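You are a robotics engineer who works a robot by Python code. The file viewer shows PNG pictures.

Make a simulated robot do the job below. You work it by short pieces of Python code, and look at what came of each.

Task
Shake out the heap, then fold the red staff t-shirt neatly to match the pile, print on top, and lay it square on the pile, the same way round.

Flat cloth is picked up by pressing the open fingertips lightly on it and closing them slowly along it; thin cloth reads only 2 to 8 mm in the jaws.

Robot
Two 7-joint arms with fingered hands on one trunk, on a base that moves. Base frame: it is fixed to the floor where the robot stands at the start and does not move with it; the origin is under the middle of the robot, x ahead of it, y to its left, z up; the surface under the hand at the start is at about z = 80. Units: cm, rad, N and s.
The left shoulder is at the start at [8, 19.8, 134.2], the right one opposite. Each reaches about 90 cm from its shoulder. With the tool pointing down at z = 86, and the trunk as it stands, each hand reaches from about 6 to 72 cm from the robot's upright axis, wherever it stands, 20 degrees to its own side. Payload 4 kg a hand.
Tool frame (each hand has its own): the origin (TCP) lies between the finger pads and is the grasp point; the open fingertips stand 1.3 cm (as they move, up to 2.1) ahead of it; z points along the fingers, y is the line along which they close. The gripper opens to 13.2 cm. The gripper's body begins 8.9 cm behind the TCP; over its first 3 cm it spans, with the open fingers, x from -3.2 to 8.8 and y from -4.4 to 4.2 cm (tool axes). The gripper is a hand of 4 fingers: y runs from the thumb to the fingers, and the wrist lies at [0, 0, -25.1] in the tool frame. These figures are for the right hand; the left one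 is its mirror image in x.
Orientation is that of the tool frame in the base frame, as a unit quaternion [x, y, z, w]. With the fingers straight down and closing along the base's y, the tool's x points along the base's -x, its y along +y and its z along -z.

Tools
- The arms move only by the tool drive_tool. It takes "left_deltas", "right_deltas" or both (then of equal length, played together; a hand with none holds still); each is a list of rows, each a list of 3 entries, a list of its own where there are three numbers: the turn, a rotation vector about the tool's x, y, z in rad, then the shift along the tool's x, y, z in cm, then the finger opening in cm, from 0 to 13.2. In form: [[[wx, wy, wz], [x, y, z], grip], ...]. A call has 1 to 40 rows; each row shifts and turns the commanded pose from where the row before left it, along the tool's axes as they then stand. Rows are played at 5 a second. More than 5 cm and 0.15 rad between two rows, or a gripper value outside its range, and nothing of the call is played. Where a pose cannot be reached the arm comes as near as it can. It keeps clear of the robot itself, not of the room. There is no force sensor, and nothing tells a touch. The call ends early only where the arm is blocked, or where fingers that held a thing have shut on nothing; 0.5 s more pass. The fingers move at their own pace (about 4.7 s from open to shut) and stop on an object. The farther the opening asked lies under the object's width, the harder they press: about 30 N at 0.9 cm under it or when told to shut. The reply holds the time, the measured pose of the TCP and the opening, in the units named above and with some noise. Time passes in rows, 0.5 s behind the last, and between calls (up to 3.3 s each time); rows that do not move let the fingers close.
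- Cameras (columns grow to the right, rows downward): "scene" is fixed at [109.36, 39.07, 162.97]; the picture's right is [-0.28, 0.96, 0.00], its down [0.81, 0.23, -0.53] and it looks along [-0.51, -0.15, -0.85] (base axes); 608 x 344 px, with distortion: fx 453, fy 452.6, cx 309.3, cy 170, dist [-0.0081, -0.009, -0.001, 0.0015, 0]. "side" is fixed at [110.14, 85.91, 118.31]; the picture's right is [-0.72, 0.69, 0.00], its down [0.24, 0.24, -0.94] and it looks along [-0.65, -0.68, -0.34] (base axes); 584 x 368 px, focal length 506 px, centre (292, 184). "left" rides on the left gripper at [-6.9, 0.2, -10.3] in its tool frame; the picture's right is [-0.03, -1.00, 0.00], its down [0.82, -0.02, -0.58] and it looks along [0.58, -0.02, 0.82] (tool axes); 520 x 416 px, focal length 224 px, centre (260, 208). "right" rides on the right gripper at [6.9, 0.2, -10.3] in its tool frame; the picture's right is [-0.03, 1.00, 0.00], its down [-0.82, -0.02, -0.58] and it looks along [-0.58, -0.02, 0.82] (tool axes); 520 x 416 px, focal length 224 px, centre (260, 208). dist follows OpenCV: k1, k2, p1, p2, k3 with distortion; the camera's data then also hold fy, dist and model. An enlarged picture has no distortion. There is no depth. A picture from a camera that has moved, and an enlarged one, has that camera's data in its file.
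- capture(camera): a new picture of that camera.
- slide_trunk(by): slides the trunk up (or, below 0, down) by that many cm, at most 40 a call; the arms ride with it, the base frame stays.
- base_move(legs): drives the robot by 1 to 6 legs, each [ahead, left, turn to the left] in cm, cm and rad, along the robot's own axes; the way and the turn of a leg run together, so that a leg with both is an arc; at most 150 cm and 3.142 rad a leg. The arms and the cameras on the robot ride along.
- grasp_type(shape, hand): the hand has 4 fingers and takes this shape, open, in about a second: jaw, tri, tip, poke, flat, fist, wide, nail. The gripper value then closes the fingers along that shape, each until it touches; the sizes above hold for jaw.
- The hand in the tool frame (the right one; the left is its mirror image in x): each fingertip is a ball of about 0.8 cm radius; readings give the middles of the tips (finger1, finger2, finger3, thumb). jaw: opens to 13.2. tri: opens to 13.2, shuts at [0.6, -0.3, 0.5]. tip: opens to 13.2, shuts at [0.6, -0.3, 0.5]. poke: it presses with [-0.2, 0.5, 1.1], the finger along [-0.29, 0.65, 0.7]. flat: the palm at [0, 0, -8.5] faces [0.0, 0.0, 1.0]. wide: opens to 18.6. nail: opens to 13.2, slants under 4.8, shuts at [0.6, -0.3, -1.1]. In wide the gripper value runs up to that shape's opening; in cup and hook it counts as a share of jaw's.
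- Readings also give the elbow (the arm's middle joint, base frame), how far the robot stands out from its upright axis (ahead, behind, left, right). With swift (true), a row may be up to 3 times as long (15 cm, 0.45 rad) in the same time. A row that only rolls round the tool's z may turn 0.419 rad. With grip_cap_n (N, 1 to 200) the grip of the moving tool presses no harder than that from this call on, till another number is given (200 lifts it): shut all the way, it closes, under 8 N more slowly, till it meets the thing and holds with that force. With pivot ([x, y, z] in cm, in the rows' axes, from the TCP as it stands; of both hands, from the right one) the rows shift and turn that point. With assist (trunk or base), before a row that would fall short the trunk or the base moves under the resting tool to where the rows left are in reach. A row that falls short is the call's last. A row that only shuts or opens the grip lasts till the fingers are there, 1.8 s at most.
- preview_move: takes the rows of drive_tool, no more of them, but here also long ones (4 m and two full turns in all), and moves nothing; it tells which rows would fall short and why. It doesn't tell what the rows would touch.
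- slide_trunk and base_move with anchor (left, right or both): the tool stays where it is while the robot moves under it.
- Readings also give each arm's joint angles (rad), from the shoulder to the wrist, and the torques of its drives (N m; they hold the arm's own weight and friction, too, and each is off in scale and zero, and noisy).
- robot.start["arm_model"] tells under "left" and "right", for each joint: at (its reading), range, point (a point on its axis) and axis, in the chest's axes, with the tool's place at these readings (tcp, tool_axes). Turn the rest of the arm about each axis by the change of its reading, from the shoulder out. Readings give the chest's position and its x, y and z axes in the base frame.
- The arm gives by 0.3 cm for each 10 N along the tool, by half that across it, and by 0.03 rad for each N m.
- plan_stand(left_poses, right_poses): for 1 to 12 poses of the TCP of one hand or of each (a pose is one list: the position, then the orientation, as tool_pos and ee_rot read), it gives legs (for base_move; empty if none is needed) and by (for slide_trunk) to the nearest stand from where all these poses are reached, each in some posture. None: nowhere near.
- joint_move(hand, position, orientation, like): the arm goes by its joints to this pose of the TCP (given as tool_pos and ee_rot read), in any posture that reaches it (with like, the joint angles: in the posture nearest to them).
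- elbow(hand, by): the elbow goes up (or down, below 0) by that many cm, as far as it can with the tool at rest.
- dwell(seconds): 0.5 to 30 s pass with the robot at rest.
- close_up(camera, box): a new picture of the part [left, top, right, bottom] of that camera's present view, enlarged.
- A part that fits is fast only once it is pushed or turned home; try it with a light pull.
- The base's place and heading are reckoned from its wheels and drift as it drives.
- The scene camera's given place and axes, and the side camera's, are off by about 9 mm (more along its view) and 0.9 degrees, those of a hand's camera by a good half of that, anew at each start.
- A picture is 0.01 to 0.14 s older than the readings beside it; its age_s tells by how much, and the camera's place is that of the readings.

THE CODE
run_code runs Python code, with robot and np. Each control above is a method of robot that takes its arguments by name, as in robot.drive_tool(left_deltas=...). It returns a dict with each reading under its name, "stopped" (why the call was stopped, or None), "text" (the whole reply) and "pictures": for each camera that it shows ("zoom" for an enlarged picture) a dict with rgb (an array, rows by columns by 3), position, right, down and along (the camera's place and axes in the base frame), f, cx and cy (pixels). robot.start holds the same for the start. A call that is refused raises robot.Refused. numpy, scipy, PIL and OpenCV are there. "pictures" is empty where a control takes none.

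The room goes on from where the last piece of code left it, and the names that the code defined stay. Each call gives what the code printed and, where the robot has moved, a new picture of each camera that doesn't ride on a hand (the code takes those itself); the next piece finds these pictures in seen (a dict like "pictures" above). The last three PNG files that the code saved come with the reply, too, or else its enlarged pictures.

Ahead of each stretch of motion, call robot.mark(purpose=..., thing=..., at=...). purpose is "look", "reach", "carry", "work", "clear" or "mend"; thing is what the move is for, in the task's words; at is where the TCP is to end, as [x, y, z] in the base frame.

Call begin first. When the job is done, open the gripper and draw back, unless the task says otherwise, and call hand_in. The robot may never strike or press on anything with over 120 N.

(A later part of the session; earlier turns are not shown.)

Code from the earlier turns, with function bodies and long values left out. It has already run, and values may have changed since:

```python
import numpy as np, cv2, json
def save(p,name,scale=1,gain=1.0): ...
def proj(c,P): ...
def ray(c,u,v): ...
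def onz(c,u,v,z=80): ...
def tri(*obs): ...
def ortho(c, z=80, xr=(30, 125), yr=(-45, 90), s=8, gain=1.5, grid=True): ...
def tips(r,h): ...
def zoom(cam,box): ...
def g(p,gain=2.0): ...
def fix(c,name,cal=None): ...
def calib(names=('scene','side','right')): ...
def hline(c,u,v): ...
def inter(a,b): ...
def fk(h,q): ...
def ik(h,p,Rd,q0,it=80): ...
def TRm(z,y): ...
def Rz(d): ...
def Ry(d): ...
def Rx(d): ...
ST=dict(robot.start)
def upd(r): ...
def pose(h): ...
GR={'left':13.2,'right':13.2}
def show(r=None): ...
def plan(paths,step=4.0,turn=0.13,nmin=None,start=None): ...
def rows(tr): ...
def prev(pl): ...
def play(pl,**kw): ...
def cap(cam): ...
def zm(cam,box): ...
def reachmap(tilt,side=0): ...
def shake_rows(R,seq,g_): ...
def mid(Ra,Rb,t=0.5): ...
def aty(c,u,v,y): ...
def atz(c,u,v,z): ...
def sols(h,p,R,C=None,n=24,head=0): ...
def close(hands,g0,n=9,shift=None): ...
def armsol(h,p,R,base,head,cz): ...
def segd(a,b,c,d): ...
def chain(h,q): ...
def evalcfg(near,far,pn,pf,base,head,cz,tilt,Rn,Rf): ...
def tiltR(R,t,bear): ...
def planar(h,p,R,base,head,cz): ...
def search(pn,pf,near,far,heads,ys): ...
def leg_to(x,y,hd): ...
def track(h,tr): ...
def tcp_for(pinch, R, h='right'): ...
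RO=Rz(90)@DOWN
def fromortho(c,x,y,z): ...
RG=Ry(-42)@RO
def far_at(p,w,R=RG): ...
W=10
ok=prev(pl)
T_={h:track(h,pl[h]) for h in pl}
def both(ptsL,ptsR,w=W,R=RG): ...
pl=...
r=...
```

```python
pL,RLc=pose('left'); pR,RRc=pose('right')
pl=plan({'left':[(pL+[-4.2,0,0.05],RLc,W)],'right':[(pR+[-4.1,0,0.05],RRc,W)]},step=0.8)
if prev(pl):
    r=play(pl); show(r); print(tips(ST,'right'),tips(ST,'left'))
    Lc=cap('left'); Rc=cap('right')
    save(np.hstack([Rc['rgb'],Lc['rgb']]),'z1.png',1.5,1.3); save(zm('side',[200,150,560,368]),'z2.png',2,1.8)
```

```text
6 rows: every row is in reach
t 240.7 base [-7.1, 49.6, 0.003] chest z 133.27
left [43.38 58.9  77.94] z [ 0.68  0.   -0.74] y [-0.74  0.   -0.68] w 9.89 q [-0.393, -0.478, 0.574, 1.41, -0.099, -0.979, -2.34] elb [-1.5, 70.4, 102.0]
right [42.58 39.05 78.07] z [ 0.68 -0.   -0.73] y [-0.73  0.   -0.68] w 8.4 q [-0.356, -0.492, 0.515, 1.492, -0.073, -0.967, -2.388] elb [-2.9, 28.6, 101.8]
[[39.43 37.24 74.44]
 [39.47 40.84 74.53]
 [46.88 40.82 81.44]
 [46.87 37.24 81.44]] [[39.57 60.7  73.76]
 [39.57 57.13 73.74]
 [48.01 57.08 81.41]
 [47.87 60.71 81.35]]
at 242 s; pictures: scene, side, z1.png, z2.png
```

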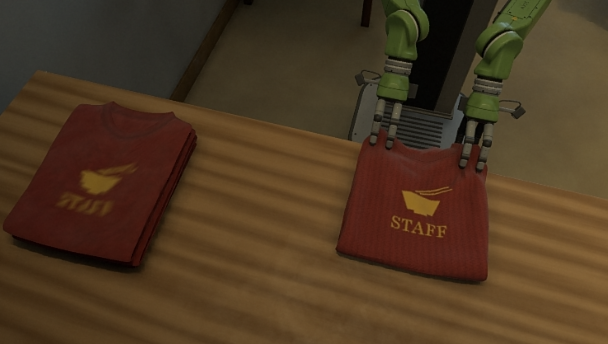

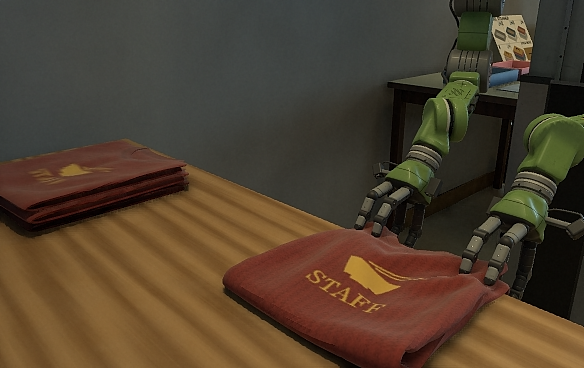

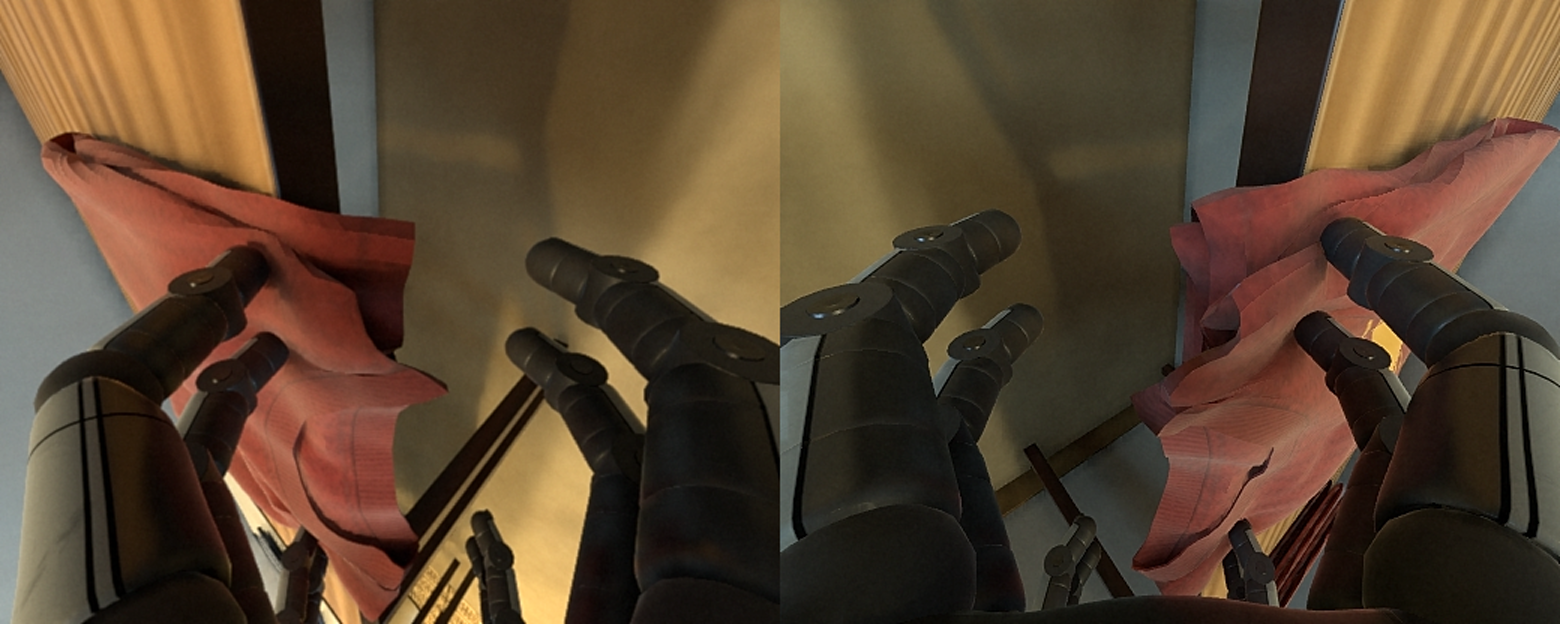

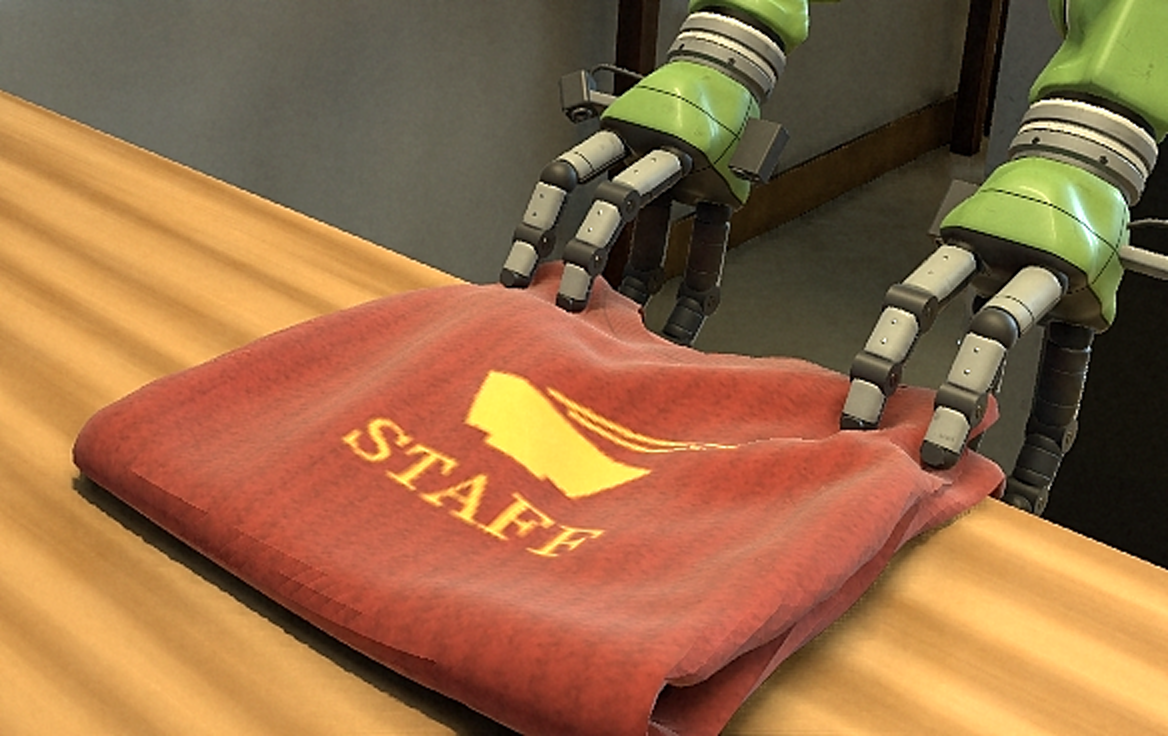

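```python
robot.mark(purpose='reach',thing="folded t-shirt's collar end",at=[45.3,39,81.9])
pL,RLc=pose('left'); pR,RRc=pose('right')
GR.update(left=9.9,right=8.4)
pl=plan({'left':[(pL+[0,0,0.9],RLc,9.5),([46.2,58.9,82.4],RLc,0.5),(None,None,0)],'right':[(pR+[0,0,0.9],RRc,8.2),([45.3,39,82.4],RRc,0.5),(None,None,0)]},step=1.0,nmin=[2,19,3])
if prev(pl):
    r=play(pl); r=upd(robot.drive_tool(left_deltas=[[[0,0,0],[0,0,0],0]],right_deltas=[[[0,0,0],[0,0,0],0]])); show(r); print(tips(ST,'right'),tips(ST,'left'))
    save(np.hstack([g(zm('right',[130,80,390,288]),1.4),g(zm('left',[130,80,390,288]),1.6)]),'z1.png',1.5); save(zm('side',[200,150,560,368]),'z2.png',2,1.8)
```

```text
24 rows: every row is in reach
t 247.0 base [-7.09, 49.6, 0.003] chest z 133.27
left [45.99 58.95 81.96] z [ 0.67  0.01 -0.74] y [-0.74  0.   -0.67] w 1.46 q [-0.358, -0.452, 0.656, 1.428, 0.009, -1.121, -2.396] elb [0.4, 69.6, 102.5]
right [45.19 38.97 81.83] z [ 0.67 -0.   -0.74] y [-0.74  0.   -0.67] w 1.16 q [-0.321, -0.463, 0.595, 1.506, 0.035, -1.114, -2.438] elb [-0.8, 29.4, 102.1]
[[44.72 37.17 81.31]
 [44.66 40.78 81.05]
 [45.86 40.76 82.18]
 [46.02 37.06 82.18]] [[45.66 60.76 81.6 ]
 [45.44 57.17 81.36]
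 [46.86 57.13 82.39]
 [46.77 60.71 82.5 ]]
at 247 s; pictures: scene, side, z1.png, z2.png
```

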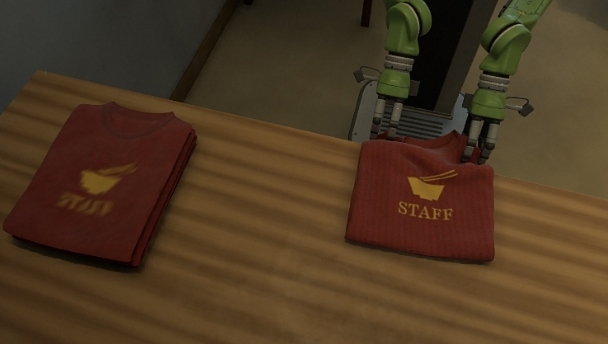

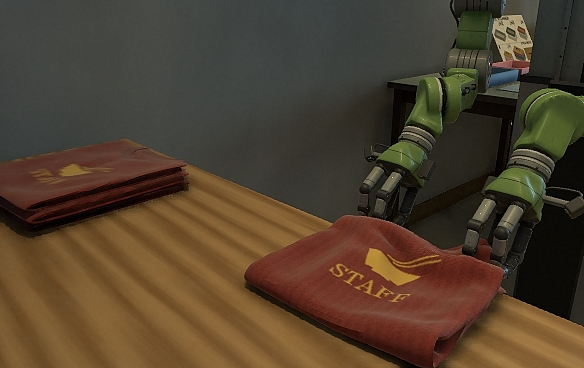

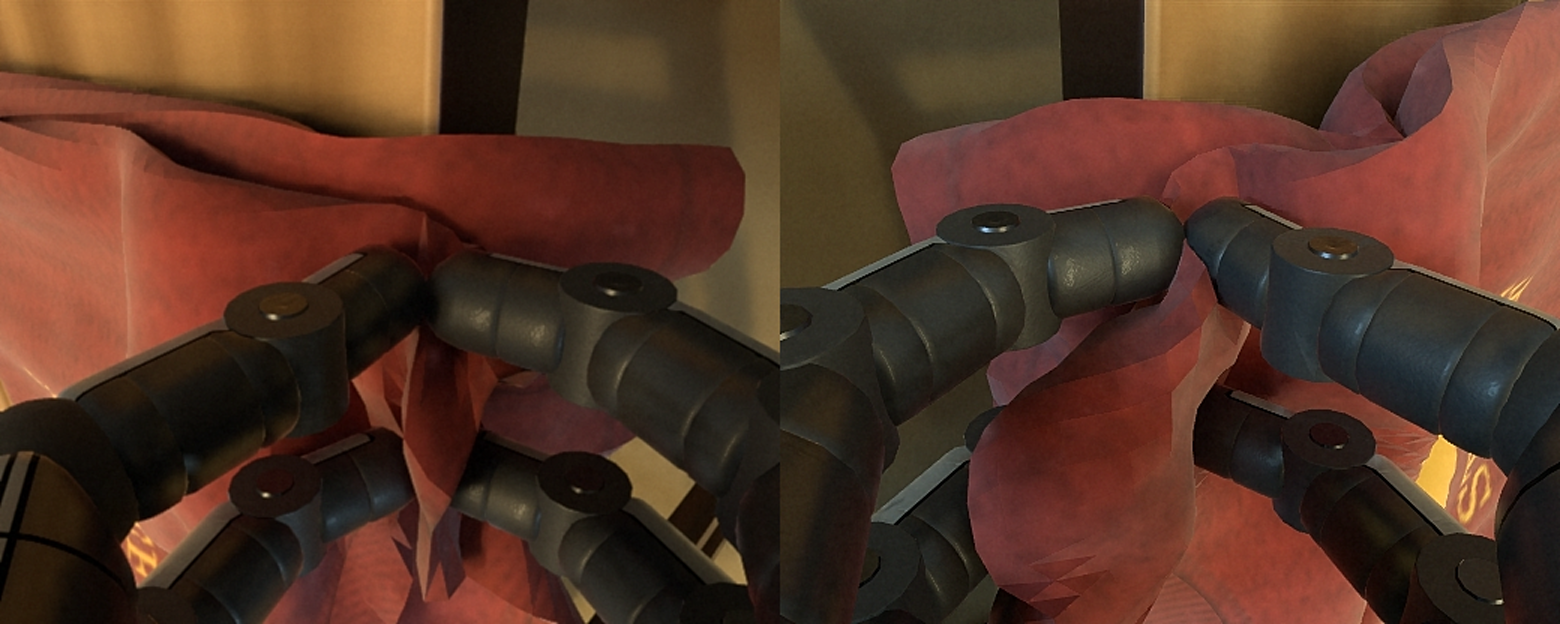

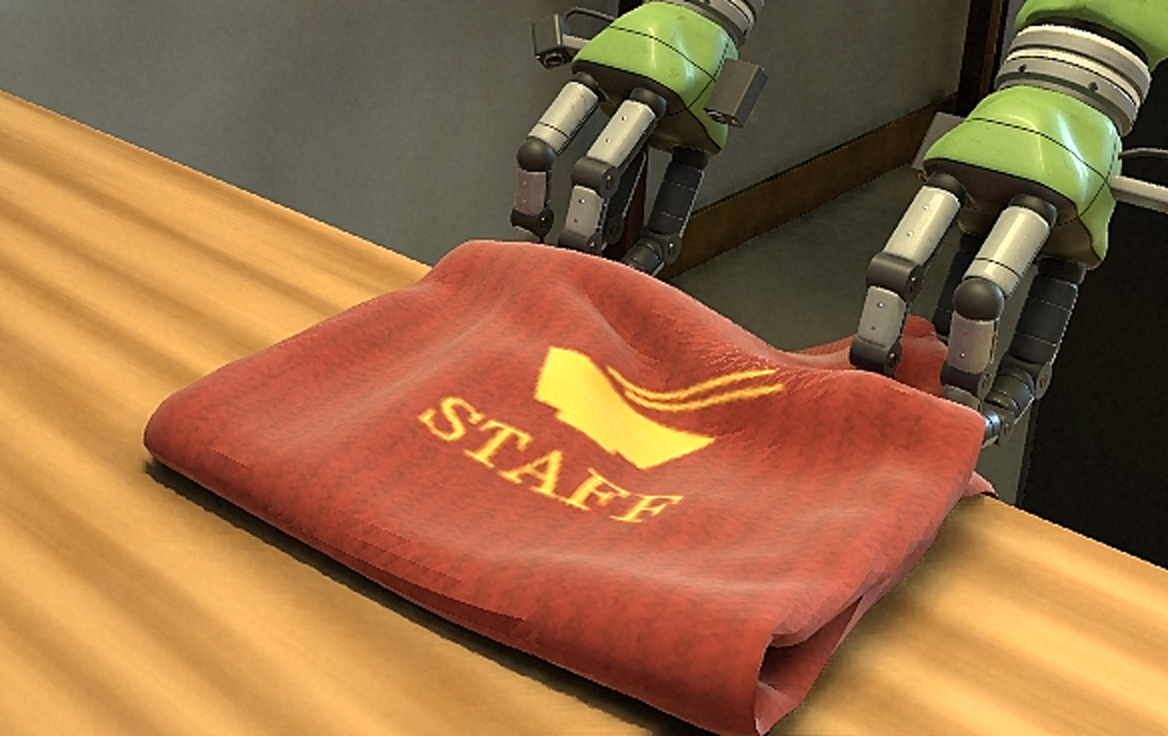

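```python
Lc=cap('left'); Rc=cap('right')
save(np.hstack([Rc['rgb'],Lc['rgb']]),'z1.png',1.5,1.4)
Zc=zm('scene',[310,100,540,290]); save(ortho(Zc,z=82,xr=(35,80),yr=(25,75),s=18,gain=1.9),'o.png')
```

```text
at 247 s; pictures: z1.png, o.png
```

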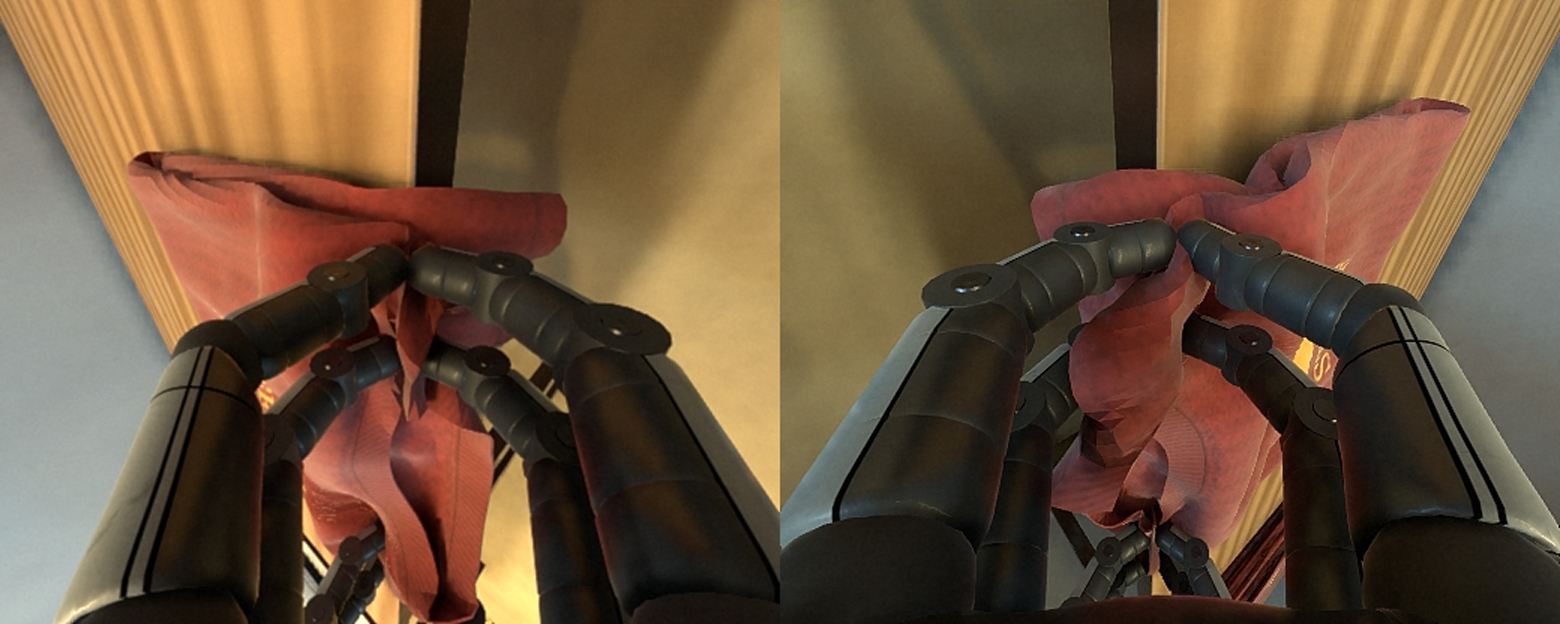

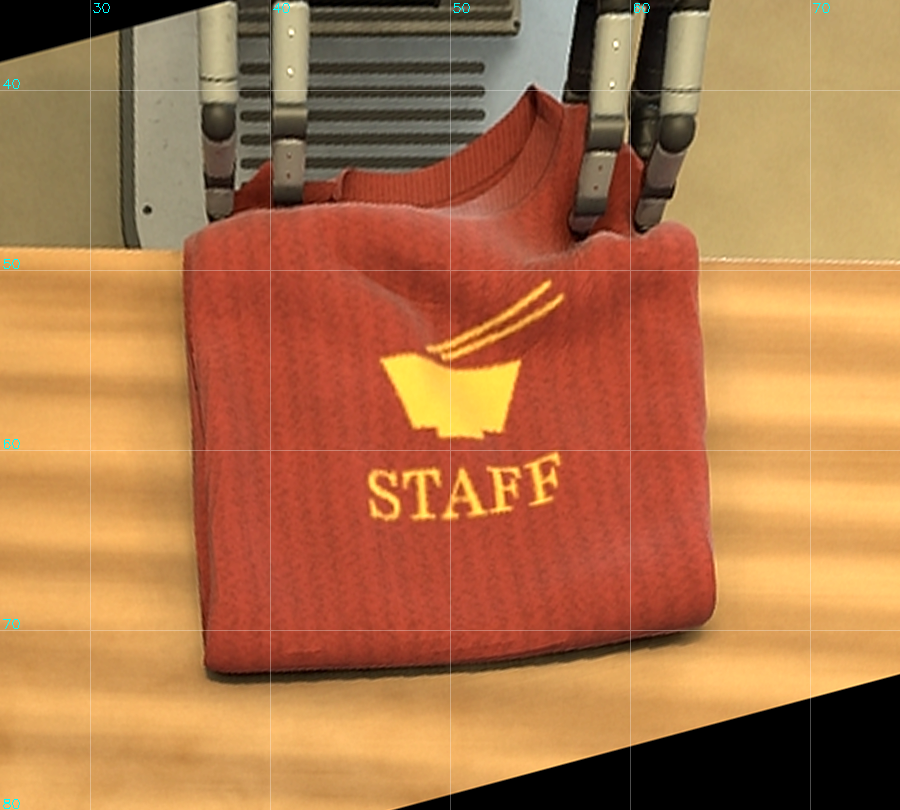

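```python
for bx,cz in((-7,133),(-17,133),(-17,123),(-22,133)):
  for t in (75,88):
    q=np.array(ST['left_joint angles']); o=[]
    for p,tt in (([43,59,82],42),([35,59,81],55),([34,59,79],t),([44,59,78],t),([44,59,82],t),([52,59,95],t),([66,59,110],65),([70,59,118],60)):
        q,e=ik('left',np.array(p)-[bx+0.3,49.6,cz],Ry(-tt)@RO,q); o.append(np.r_[q,e])
    print(bx,cz,t); print(np.array(o))
print('hem corner R',tri((Rc,566/1.5,200/1.5),(Rc,566/1.5,200/1.5))[0] if False else [np.round(aty(Rc,566/1.5,200/1.5,y),1) for y in (34.5,35.3,36)])
print('hem corner L',[np.round(aty(Lc,(1033-780)/1.5,195/1.5,y),1) for y in (62,62.7,63.5)])
print('table side',[np.round(onz(Rc,u/1.5,v/1.5,z),1) for u,v,z in((419,100,80),(459,100,77),(459,100,77.5))],[np.round(onz(Lc,(u-780)/1.5,v/1.5,z),1) for u,v,z in((1157,100,80),(1114,100,77),(1114,100,77.5))])
```

```text
-7 133 75
[[-0.39 -0.56  0.67  1.52 -0.01 -1.12 -2.36  0.  ]
 [-0.66 -0.76  0.48  1.69 -0.59 -0.87 -1.83  0.  ]
 [-0.87 -0.57  0.16  1.53 -1.36 -0.97 -0.94  0.05]
 [-0.5  -0.34  0.15  1.35 -1.64 -0.57 -1.04  0.01]
 [-0.5  -0.45  0.26  1.46 -1.42 -0.56 -1.3   0.  ]
 [-0.37 -0.56  0.76  1.43 -0.68 -0.57 -2.13  0.02]
 [-0.24 -0.12  1.16  0.97  0.01 -1.06 -2.58  0.04]
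 [-0.21  0.21  1.19  0.74  0.16 -1.31 -2.58  0.05]]
-7 133 88
[[-0.39 -0.56  0.67  1.52 -0.01 -1.12 -2.36  0.  ]
 [-0.66 -0.76  0.48  1.69 -0.59 -0.87 -1.83  0.  ]
 [-0.92 -0.41  0.02  1.33 -1.62 -1.22 -0.51  0.  ]
 [-0.52 -0.18 -0.    1.14 -2.09 -0.88 -0.41  0.02]
 [-0.52 -0.3   0.08  1.32 -1.99 -0.77 -0.61  0.01]
 [-0.38 -0.42  0.47  1.47 -1.5  -0.44 -1.4   0.  ]
 [-0.24 -0.23  1.49  0.61 -0.07 -0.9  -2.58  0.  ]
 [-0.21  0.15  1.47  0.39  0.09 -1.15 -2.59  0.  ]]
-17 133 75
[[-0.28 -0.23  0.62  1.23  0.06 -1.09 -2.49  0.01]
 [-0.41 -0.52  0.52  1.48 -0.38 -0.75 -2.22  0.01]
 [-0.5  -0.3   0.03  1.47 -1.56 -0.57 -1.13  0.03]
 [-0.34  0.02 -0.04  1.2  -1.78 -0.4  -1.04  0.  ]
 [-0.34 -0.11  0.12  1.31 -1.4  -0.38 -1.46  0.  ]
 [-0.27 -0.2   0.66  1.17 -0.56 -0.49 -2.3   0.02]
 [-0.19  0.37  0.83  0.68 -0.02 -0.9  -2.64  0.01]
 [-0.18  0.74  0.75  0.45  0.09 -1.06 -2.65  0.  ]]
-17 133 88
[[-0.28 -0.23  0.62  1.23  0.06 -1.09 -2.49  0.01]
 [-0.41 -0.52  0.52  1.48 -0.38 -0.75 -2.22  0.01]
 [-0.52 -0.13 -0.15  1.28 -2.06 -0.84 -0.47  0.  ]
 [-0.35  0.2  -0.19  0.92 -2.35 -0.79 -0.25  0.01]
 [-0.35  0.06 -0.12  1.18 -2.23 -0.62 -0.5   0.03]
 [-0.28 -0.02  0.24  1.3  -1.51 -0.32 -1.46  0.04]
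 [-0.19  0.33  1.12  0.3  -0.1  -0.75 -2.63  0.  ]
 [-0.18  0.75  0.94  0.12  0.03 -0.92 -2.66  0.  ]]
-17 123 75
[[-0.28 -0.29  0.81  1.38  0.2  -1.42 -2.45  0.  ]
 [-0.41 -0.63  0.7   1.69 -0.15 -1.05 -2.33  0.01]
 [-0.5  -0.55  0.33  1.71 -1.02 -0.61 -1.72  0.01]
 [-0.34 -0.27  0.35  1.42 -0.93 -0.45 -1.93  0.  ]
 [-0.34 -0.36  0.49  1.47 -0.71 -0.52 -2.12  0.01]
 [-0.27 -0.23  0.79  1.36 -0.23 -0.78 -2.52  0.04]
 [-0.19  0.5   0.83  0.78  0.11 -1.17 -2.62  0.  ]
 [-0.18  0.94  0.68  0.48  0.18 -1.27 -2.62  0.  ]]
-17 123 88
[[-0.28 -0.29  0.81  1.38  0.2  -1.42 -2.45  0.  ]
 [-0.41 -0.63  0.7   1.69 -0.15 -1.05 -2.33  0.01]
 [-0.52 -0.37  0.03  1.68 -1.72 -0.64 -1.02  0.  ]
 [-0.35 -0.08 -0.01  1.43 -1.93 -0.46 -0.93  0.  ]
 [-0.35 -0.17  0.11  1.53 -1.64 -0.41 -1.27  0.03]
 [-0.28 -0.23  0.67  1.34 -0.75 -0.43 -2.19  0.04]
 [-0.19  0.46  0.99  0.6   0.08 -1.1  -2.63  0.  ]
 [-0.18  0.94  0.79  0.33  0.15 -1.21 -2.63  0.  ]]
-22 133 75
[[-0.25 -0.04  0.57  1.07  0.06 -1.04 -2.54  0.  ]
 [-0.35 -0.37  0.52  1.35 -0.31 -0.72 -2.34  0.01]
 [-0.41 -0.14 -0.03  1.4  -1.6  -0.46 -1.18  0.  ]
 [-0.3   0.23 -0.14  1.06 -1.94 -0.37 -0.91  0.01]
 [-0.3   0.09 -0.    1.21 -1.46 -0.33 -1.44  0.01]
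 [-0.24  0.03  0.51  1.07 -0.54 -0.45 -2.34  0.  ]
 [-0.18  0.67  0.57  0.53 -0.06 -0.77 -2.66  0.02]
 [-0.16  1.15  0.33  0.27  0.01 -0.85 -2.68  0.02]]
-22 133 88
[[-0.25 -0.04  0.57  1.07  0.06 -1.04 -2.54  0.  ]
 [-0.35 -0.37  0.52  1.35 -0.31 -0.72 -2.34  0.01]
 [-0.42  0.03 -0.22  1.19 -2.21 -0.76 -0.41  0.  ]
 [-0.3   0.47 -0.26  0.6  -2.46 -0.9  -0.08  0.01]
 [-0.3   0.28 -0.23  1.03 -2.36 -0.62 -0.38  0.  ]
 [-0.25  0.25  0.01  1.25 -1.62 -0.29 -1.37  0.01]
 [-0.18  0.65  0.73  0.31 -0.11 -0.69 -2.65  0.  ]
 [-0.16  1.18  0.39  0.13 -0.02 -0.78 -2.68  0.03]]
hem corner R [array([41.1, 34.5, 80.9]), array([41.9, 35.3, 78. ]), array([42.6, 36. , 75.5])]
hem corner L [array([44., 62., 76.]), array([43.1, 62.7, 78.4]), array([42. , 63.5, 81.2])]
table side [array([46.2, 32.6, 80. ]), array([46.7, 32.8, 77. ]), array([46.4, 32.7, 77.5])] [array([46.9, 65.3, 80. ]), array([47.3, 65.1, 77. ]), array([47. , 65.2, 77.5])]
at 247 s; pictures: none, as the robot has not moved
```

```python
show(ST)
c=cap('scene'); save(c,'a_scene.png',2,1.0)
s=cap('side'); save(s,'a_side.png',2,1.0)
```

```text
t 247.0 base [-7.09, 49.6, 0.003] chest z 133.27
left [45.99 58.95 81.96] z [ 0.67  0.01 -0.74] y [-0.74  0.   -0.67] w 1.46 q [-0.358, -0.452, 0.656, 1.428, 0.009, -1.121, -2.396] elb [0.4, 69.6, 102.5]
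right [45.19 38.97 81.83] z [ 0.67 -0.   -0.74] y [-0.74  0.   -0.67] w 1.16 q [-0.321, -0.463, 0.595, 1.506, 0.035, -1.114, -2.438] elb [-0.8, 29.4, 102.1]
at 247 s; pictures: a_scene.png, a_side.png
```

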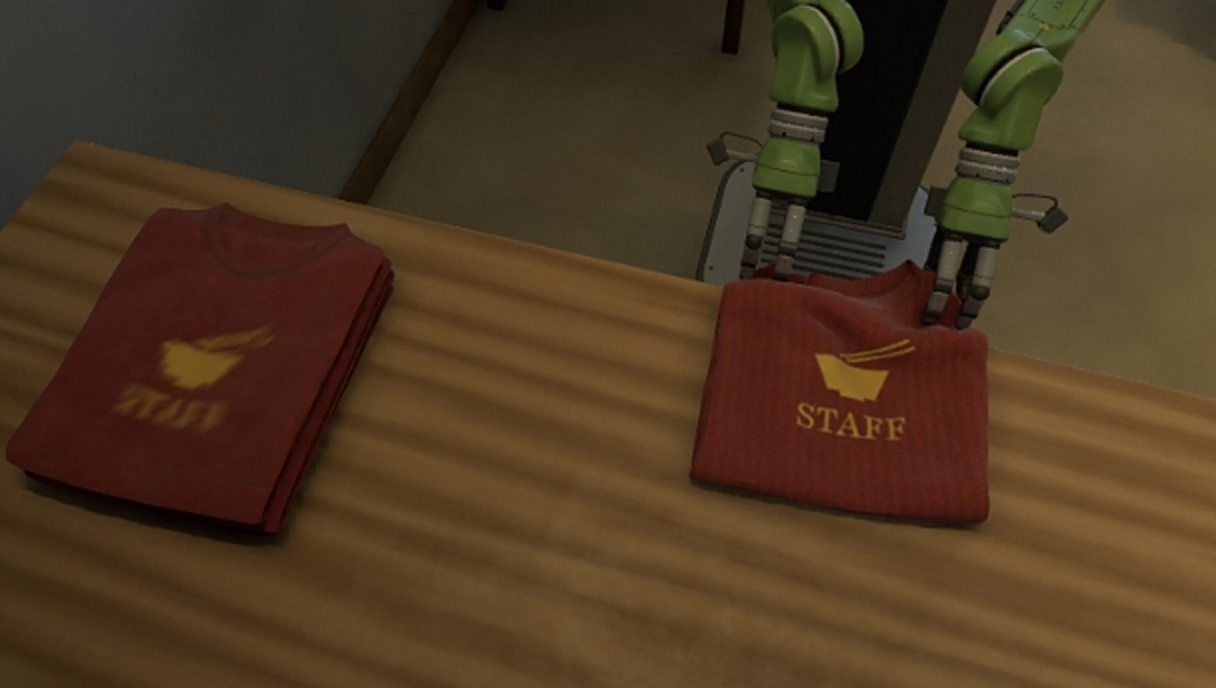

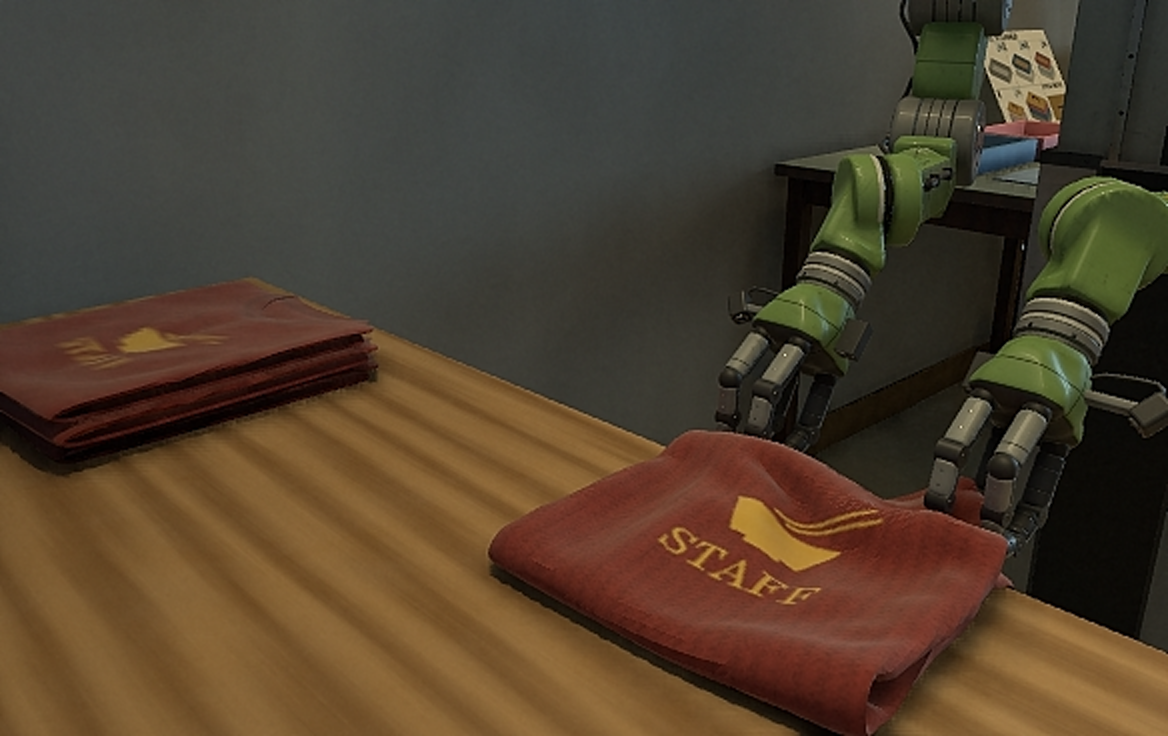

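```python
l=cap('left'); r_=cap('right')
save(l,'a_l.png',2,1.4); save(r_,'a_r.png',2,1.4)
z=zm('side',[320,180,540,350]); save(z,'a_z.png',1,1.6); print(z['rgb'].shape)
print(tips(ST,'left').round(1),tips(ST,'right').round(1))
```

```text
(368, 584, 3)
[[45.7 60.8 81.6]
 [45.4 57.2 81.4]
 [46.9 57.1 82.4]
 [46.8 60.7 82.5]] [[44.7 37.2 81.3]
 [44.7 40.8 81. ]
 [45.9 40.8 82.2]
 [46.  37.1 82.2]]
at 247 s; pictures: a_l.png, a_r.png, a_z.png
```

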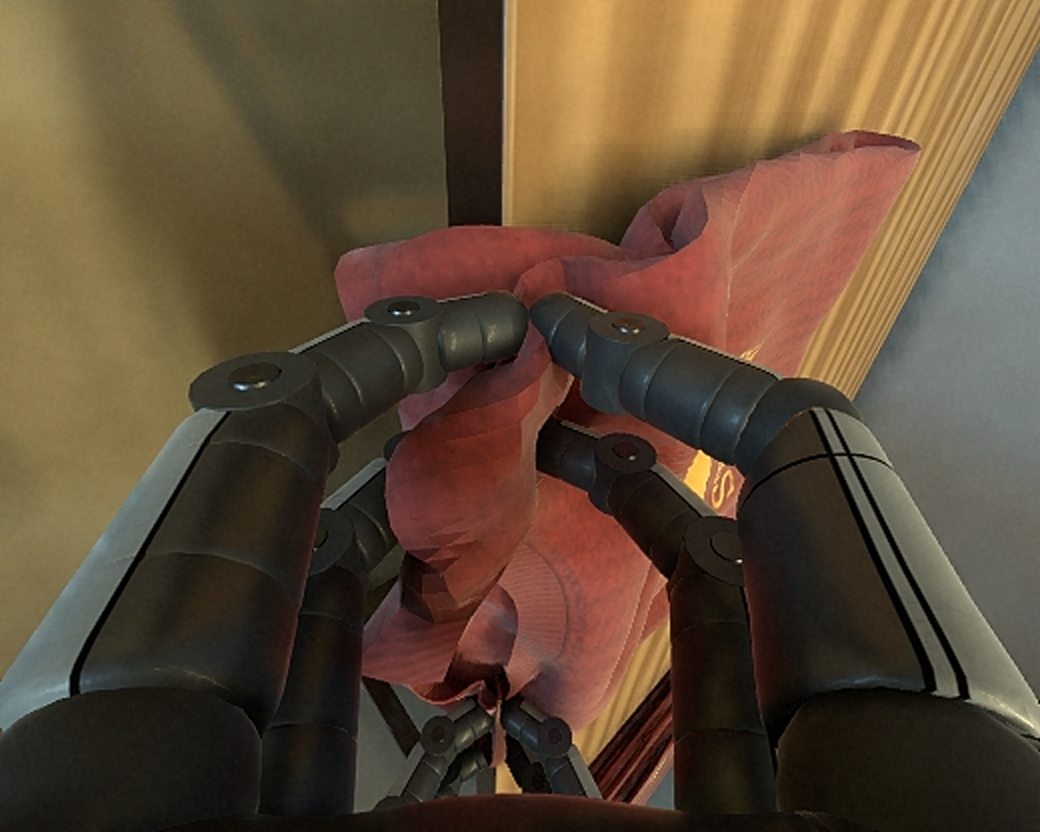

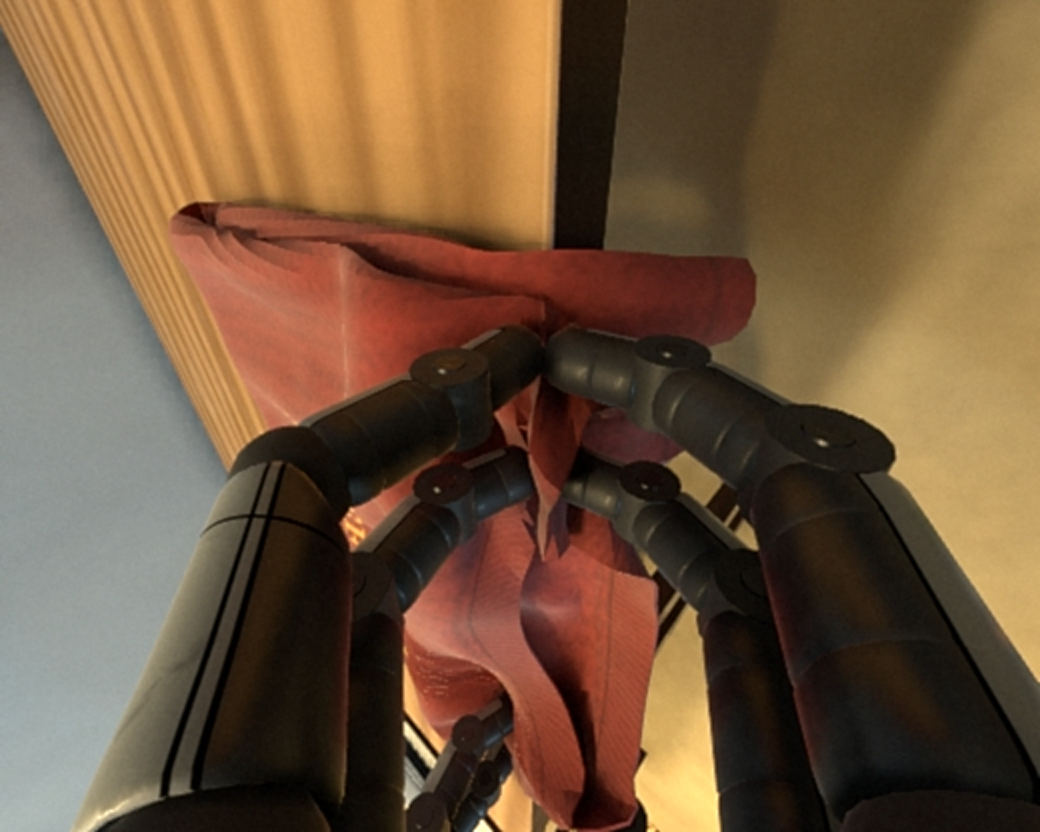

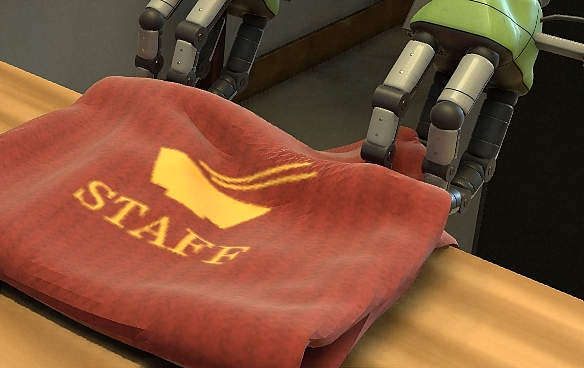

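```python
print(l['position'],r_['position'])
for y in [63,62.5,62,61.5,61,60.5]:
    print(y, np.round(aty(l,337/2,262/2,y),1), np.round(aty(l,345/2,315/2,y),1), np.round(aty(l,503/2,226/2,y),1))
print('edge L',np.round(onz(l,505/2,226/2,80),1),np.round(onz(l,505/2,226/2,80.8),1))
print('edge R',np.round(onz(r_,555/2,248/2,80),1),np.round(onz(r_,555/2,248/2,80.8),1))
for y in [34.5,35,35.5,36]:
    print(y, np.round(aty(r_,752/2,260/2,y),1), np.round(aty(r_,750/2,320/2,y),1))
zl=zm('left',[130,60,400,260]); save(zl,'a_zl.png',2,1.4)
zr=zm('right',[230,280,400,416]); save(zr,'a_zr.png',2,1.6)
zs=zm('side',[455,245,535,315]); save(zs,'a_zs.png',2,1.8)
```

```text
[38.96 65.92 89.5 ] [38.83 32.14 89.48]
63 [42.6 63.  79.6] [41.5 63.  82.5] [47.7 63.  79.1]
62.5 [43.2 62.5 77.9] [41.9 62.5 81.2] [49.2 62.5 77.3]
62 [43.9 62.  76.2] [42.4 62.  80. ] [50.7 62.  75.5]
61.5 [44.5 61.5 74.5] [42.8 61.5 78.8] [52.2 61.5 73.8]
61 [45.1 61.  72.8] [43.2 61.  77.6] [53.7 61.  72. ]
60.5 [45.7 60.5 71.1] [43.7 60.5 76.4] [55.2 60.5 70.2]
edge L [47.  63.2 80. ] [46.3 63.5 80.8]
edge R [46.3 35.1 80. ] [45.6 34.9 80.8]
34.5 [41.3 34.5 80.5] [40.4 34.5 83.4]
35 [41.8 35.  78.7] [40.7 35.  82.1]
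35.5 [42.4 35.5 76.8] [41.  35.5 80.8]
36 [42.9 36.  74.9] [41.3 36.  79.5]
at 247 s; pictures: a_zl.png, a_zr.png, a_zs.png
```

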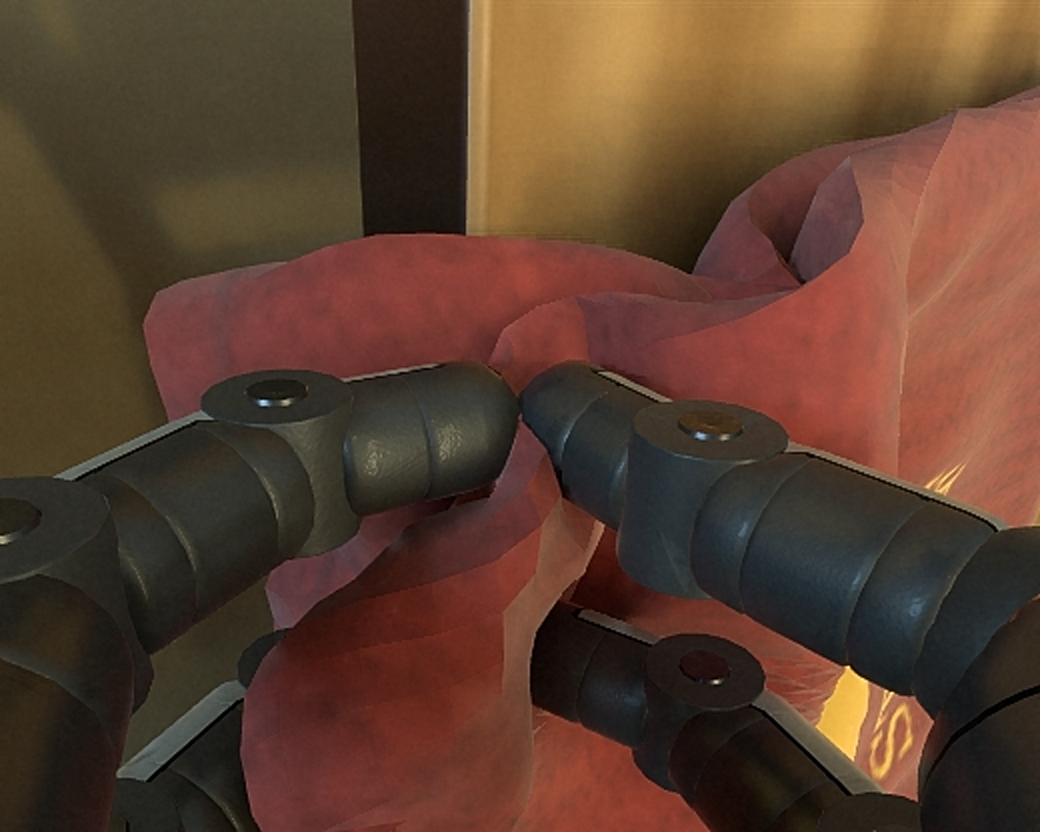

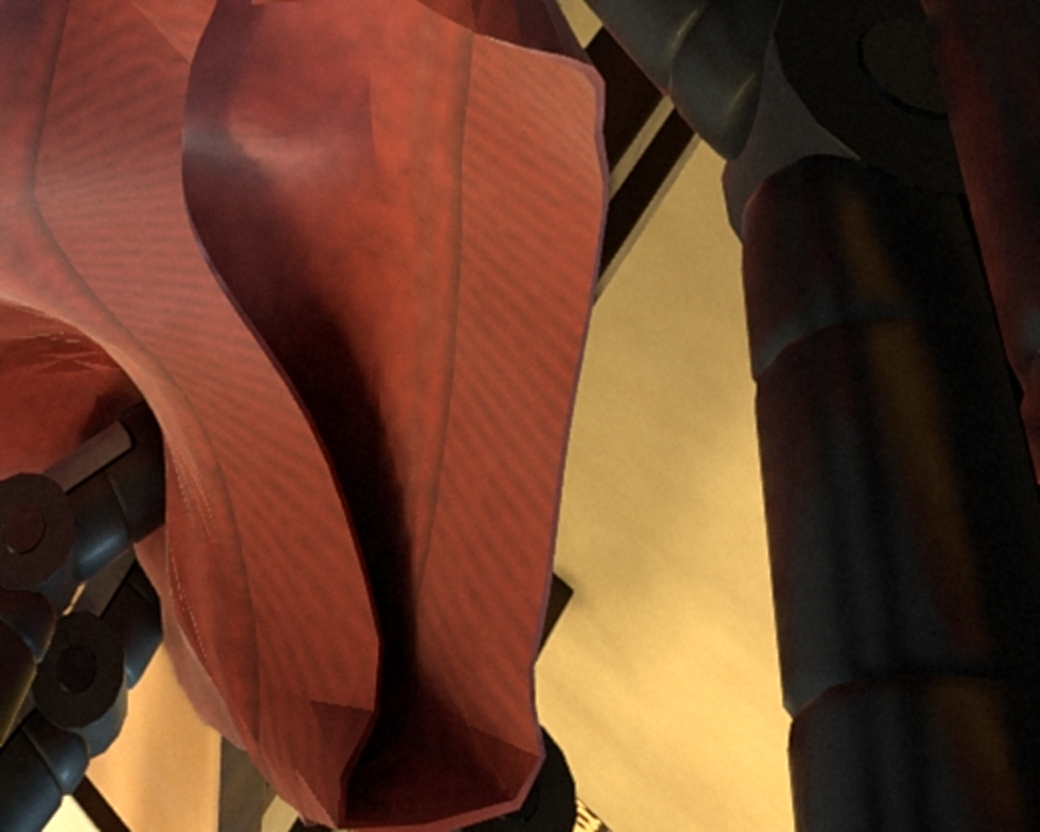

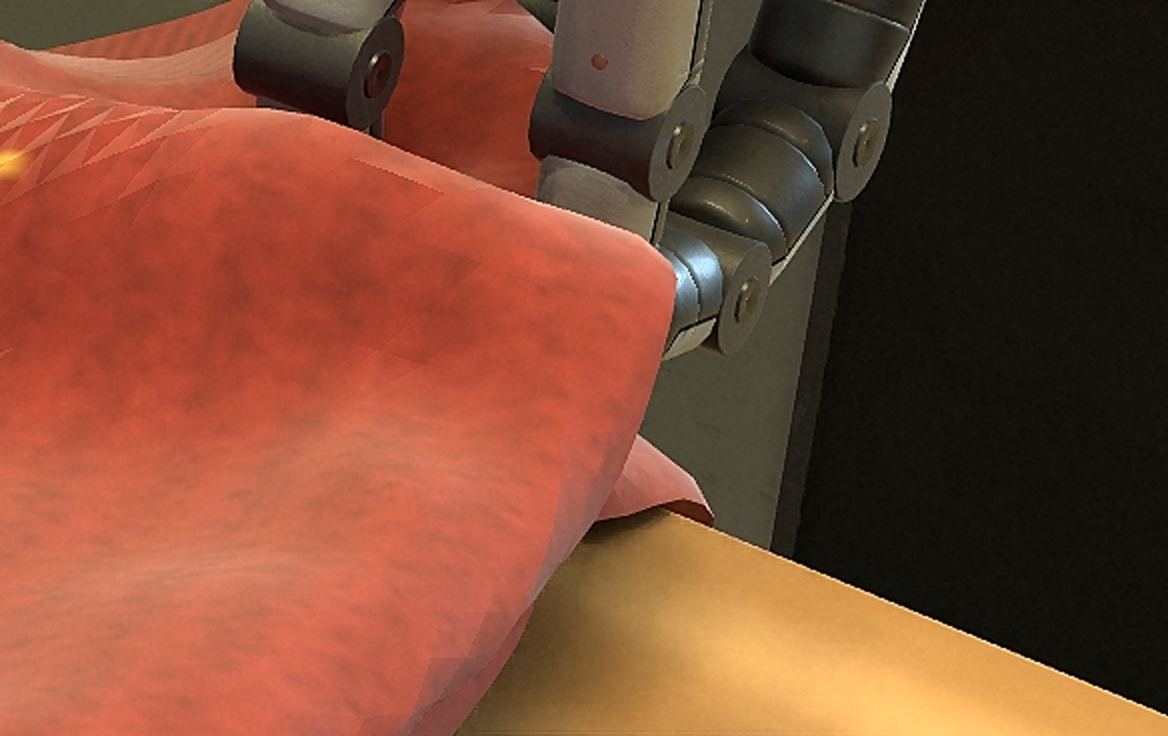

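```python
pL,_=pose('left'); pR,_=pose('right')
tl=pL+[-2.0,0.3,0.0]; tr=pR+[-2.2,-0.2,0.0]
pl=plan({'left':[(tl,RG,0)],'right':[(tr,RG,0)]},step=0.6)
print(track('left',pl['left'])[-1].round(2),track('right',pl['right'])[-1].round(2))
if prev(pl):
    robot.mark(purpose='work',thing='red staff t-shirt (pull the top layer smooth)',at=tr.tolist())
    play(pl); show(ST)
    l=cap('left'); r_=cap('right')
    save(l,'a_l.png',2,1.4); save(r_,'a_r.png',2,1.4)
    z=zm('side',[320,180,540,350]); save(z,'a_z.png',2,1.6)
```

```text
[-0.36 -0.51  0.66  1.48  0.   -1.11 -2.39  0.  ] [-0.34 -0.53  0.6   1.56  0.02 -1.11 -2.42  0.01]
4 rows: every row is in reach
t 248.2 base [-7.09, 49.6, 0.003] chest z 133.26
left [44.08 59.21 81.95] z [ 0.67 -0.   -0.74] y [-0.74 -0.   -0.67] w 1.46 q [-0.368, -0.518, 0.663, 1.482, 0.003, -1.114, -2.382] elb [-1.4, 70.3, 102.6]
right [43.02 38.75 81.83] z [ 0.67 -0.   -0.74] y [-0.74  0.   -0.67] w 1.16 q [-0.339, -0.532, 0.6, 1.566, 0.019, -1.11, -2.416] elb [-2.8, 28.7, 102.3]
at 249 s; pictures: scene, side, a_l.png, a_r.png, a_z.png
```

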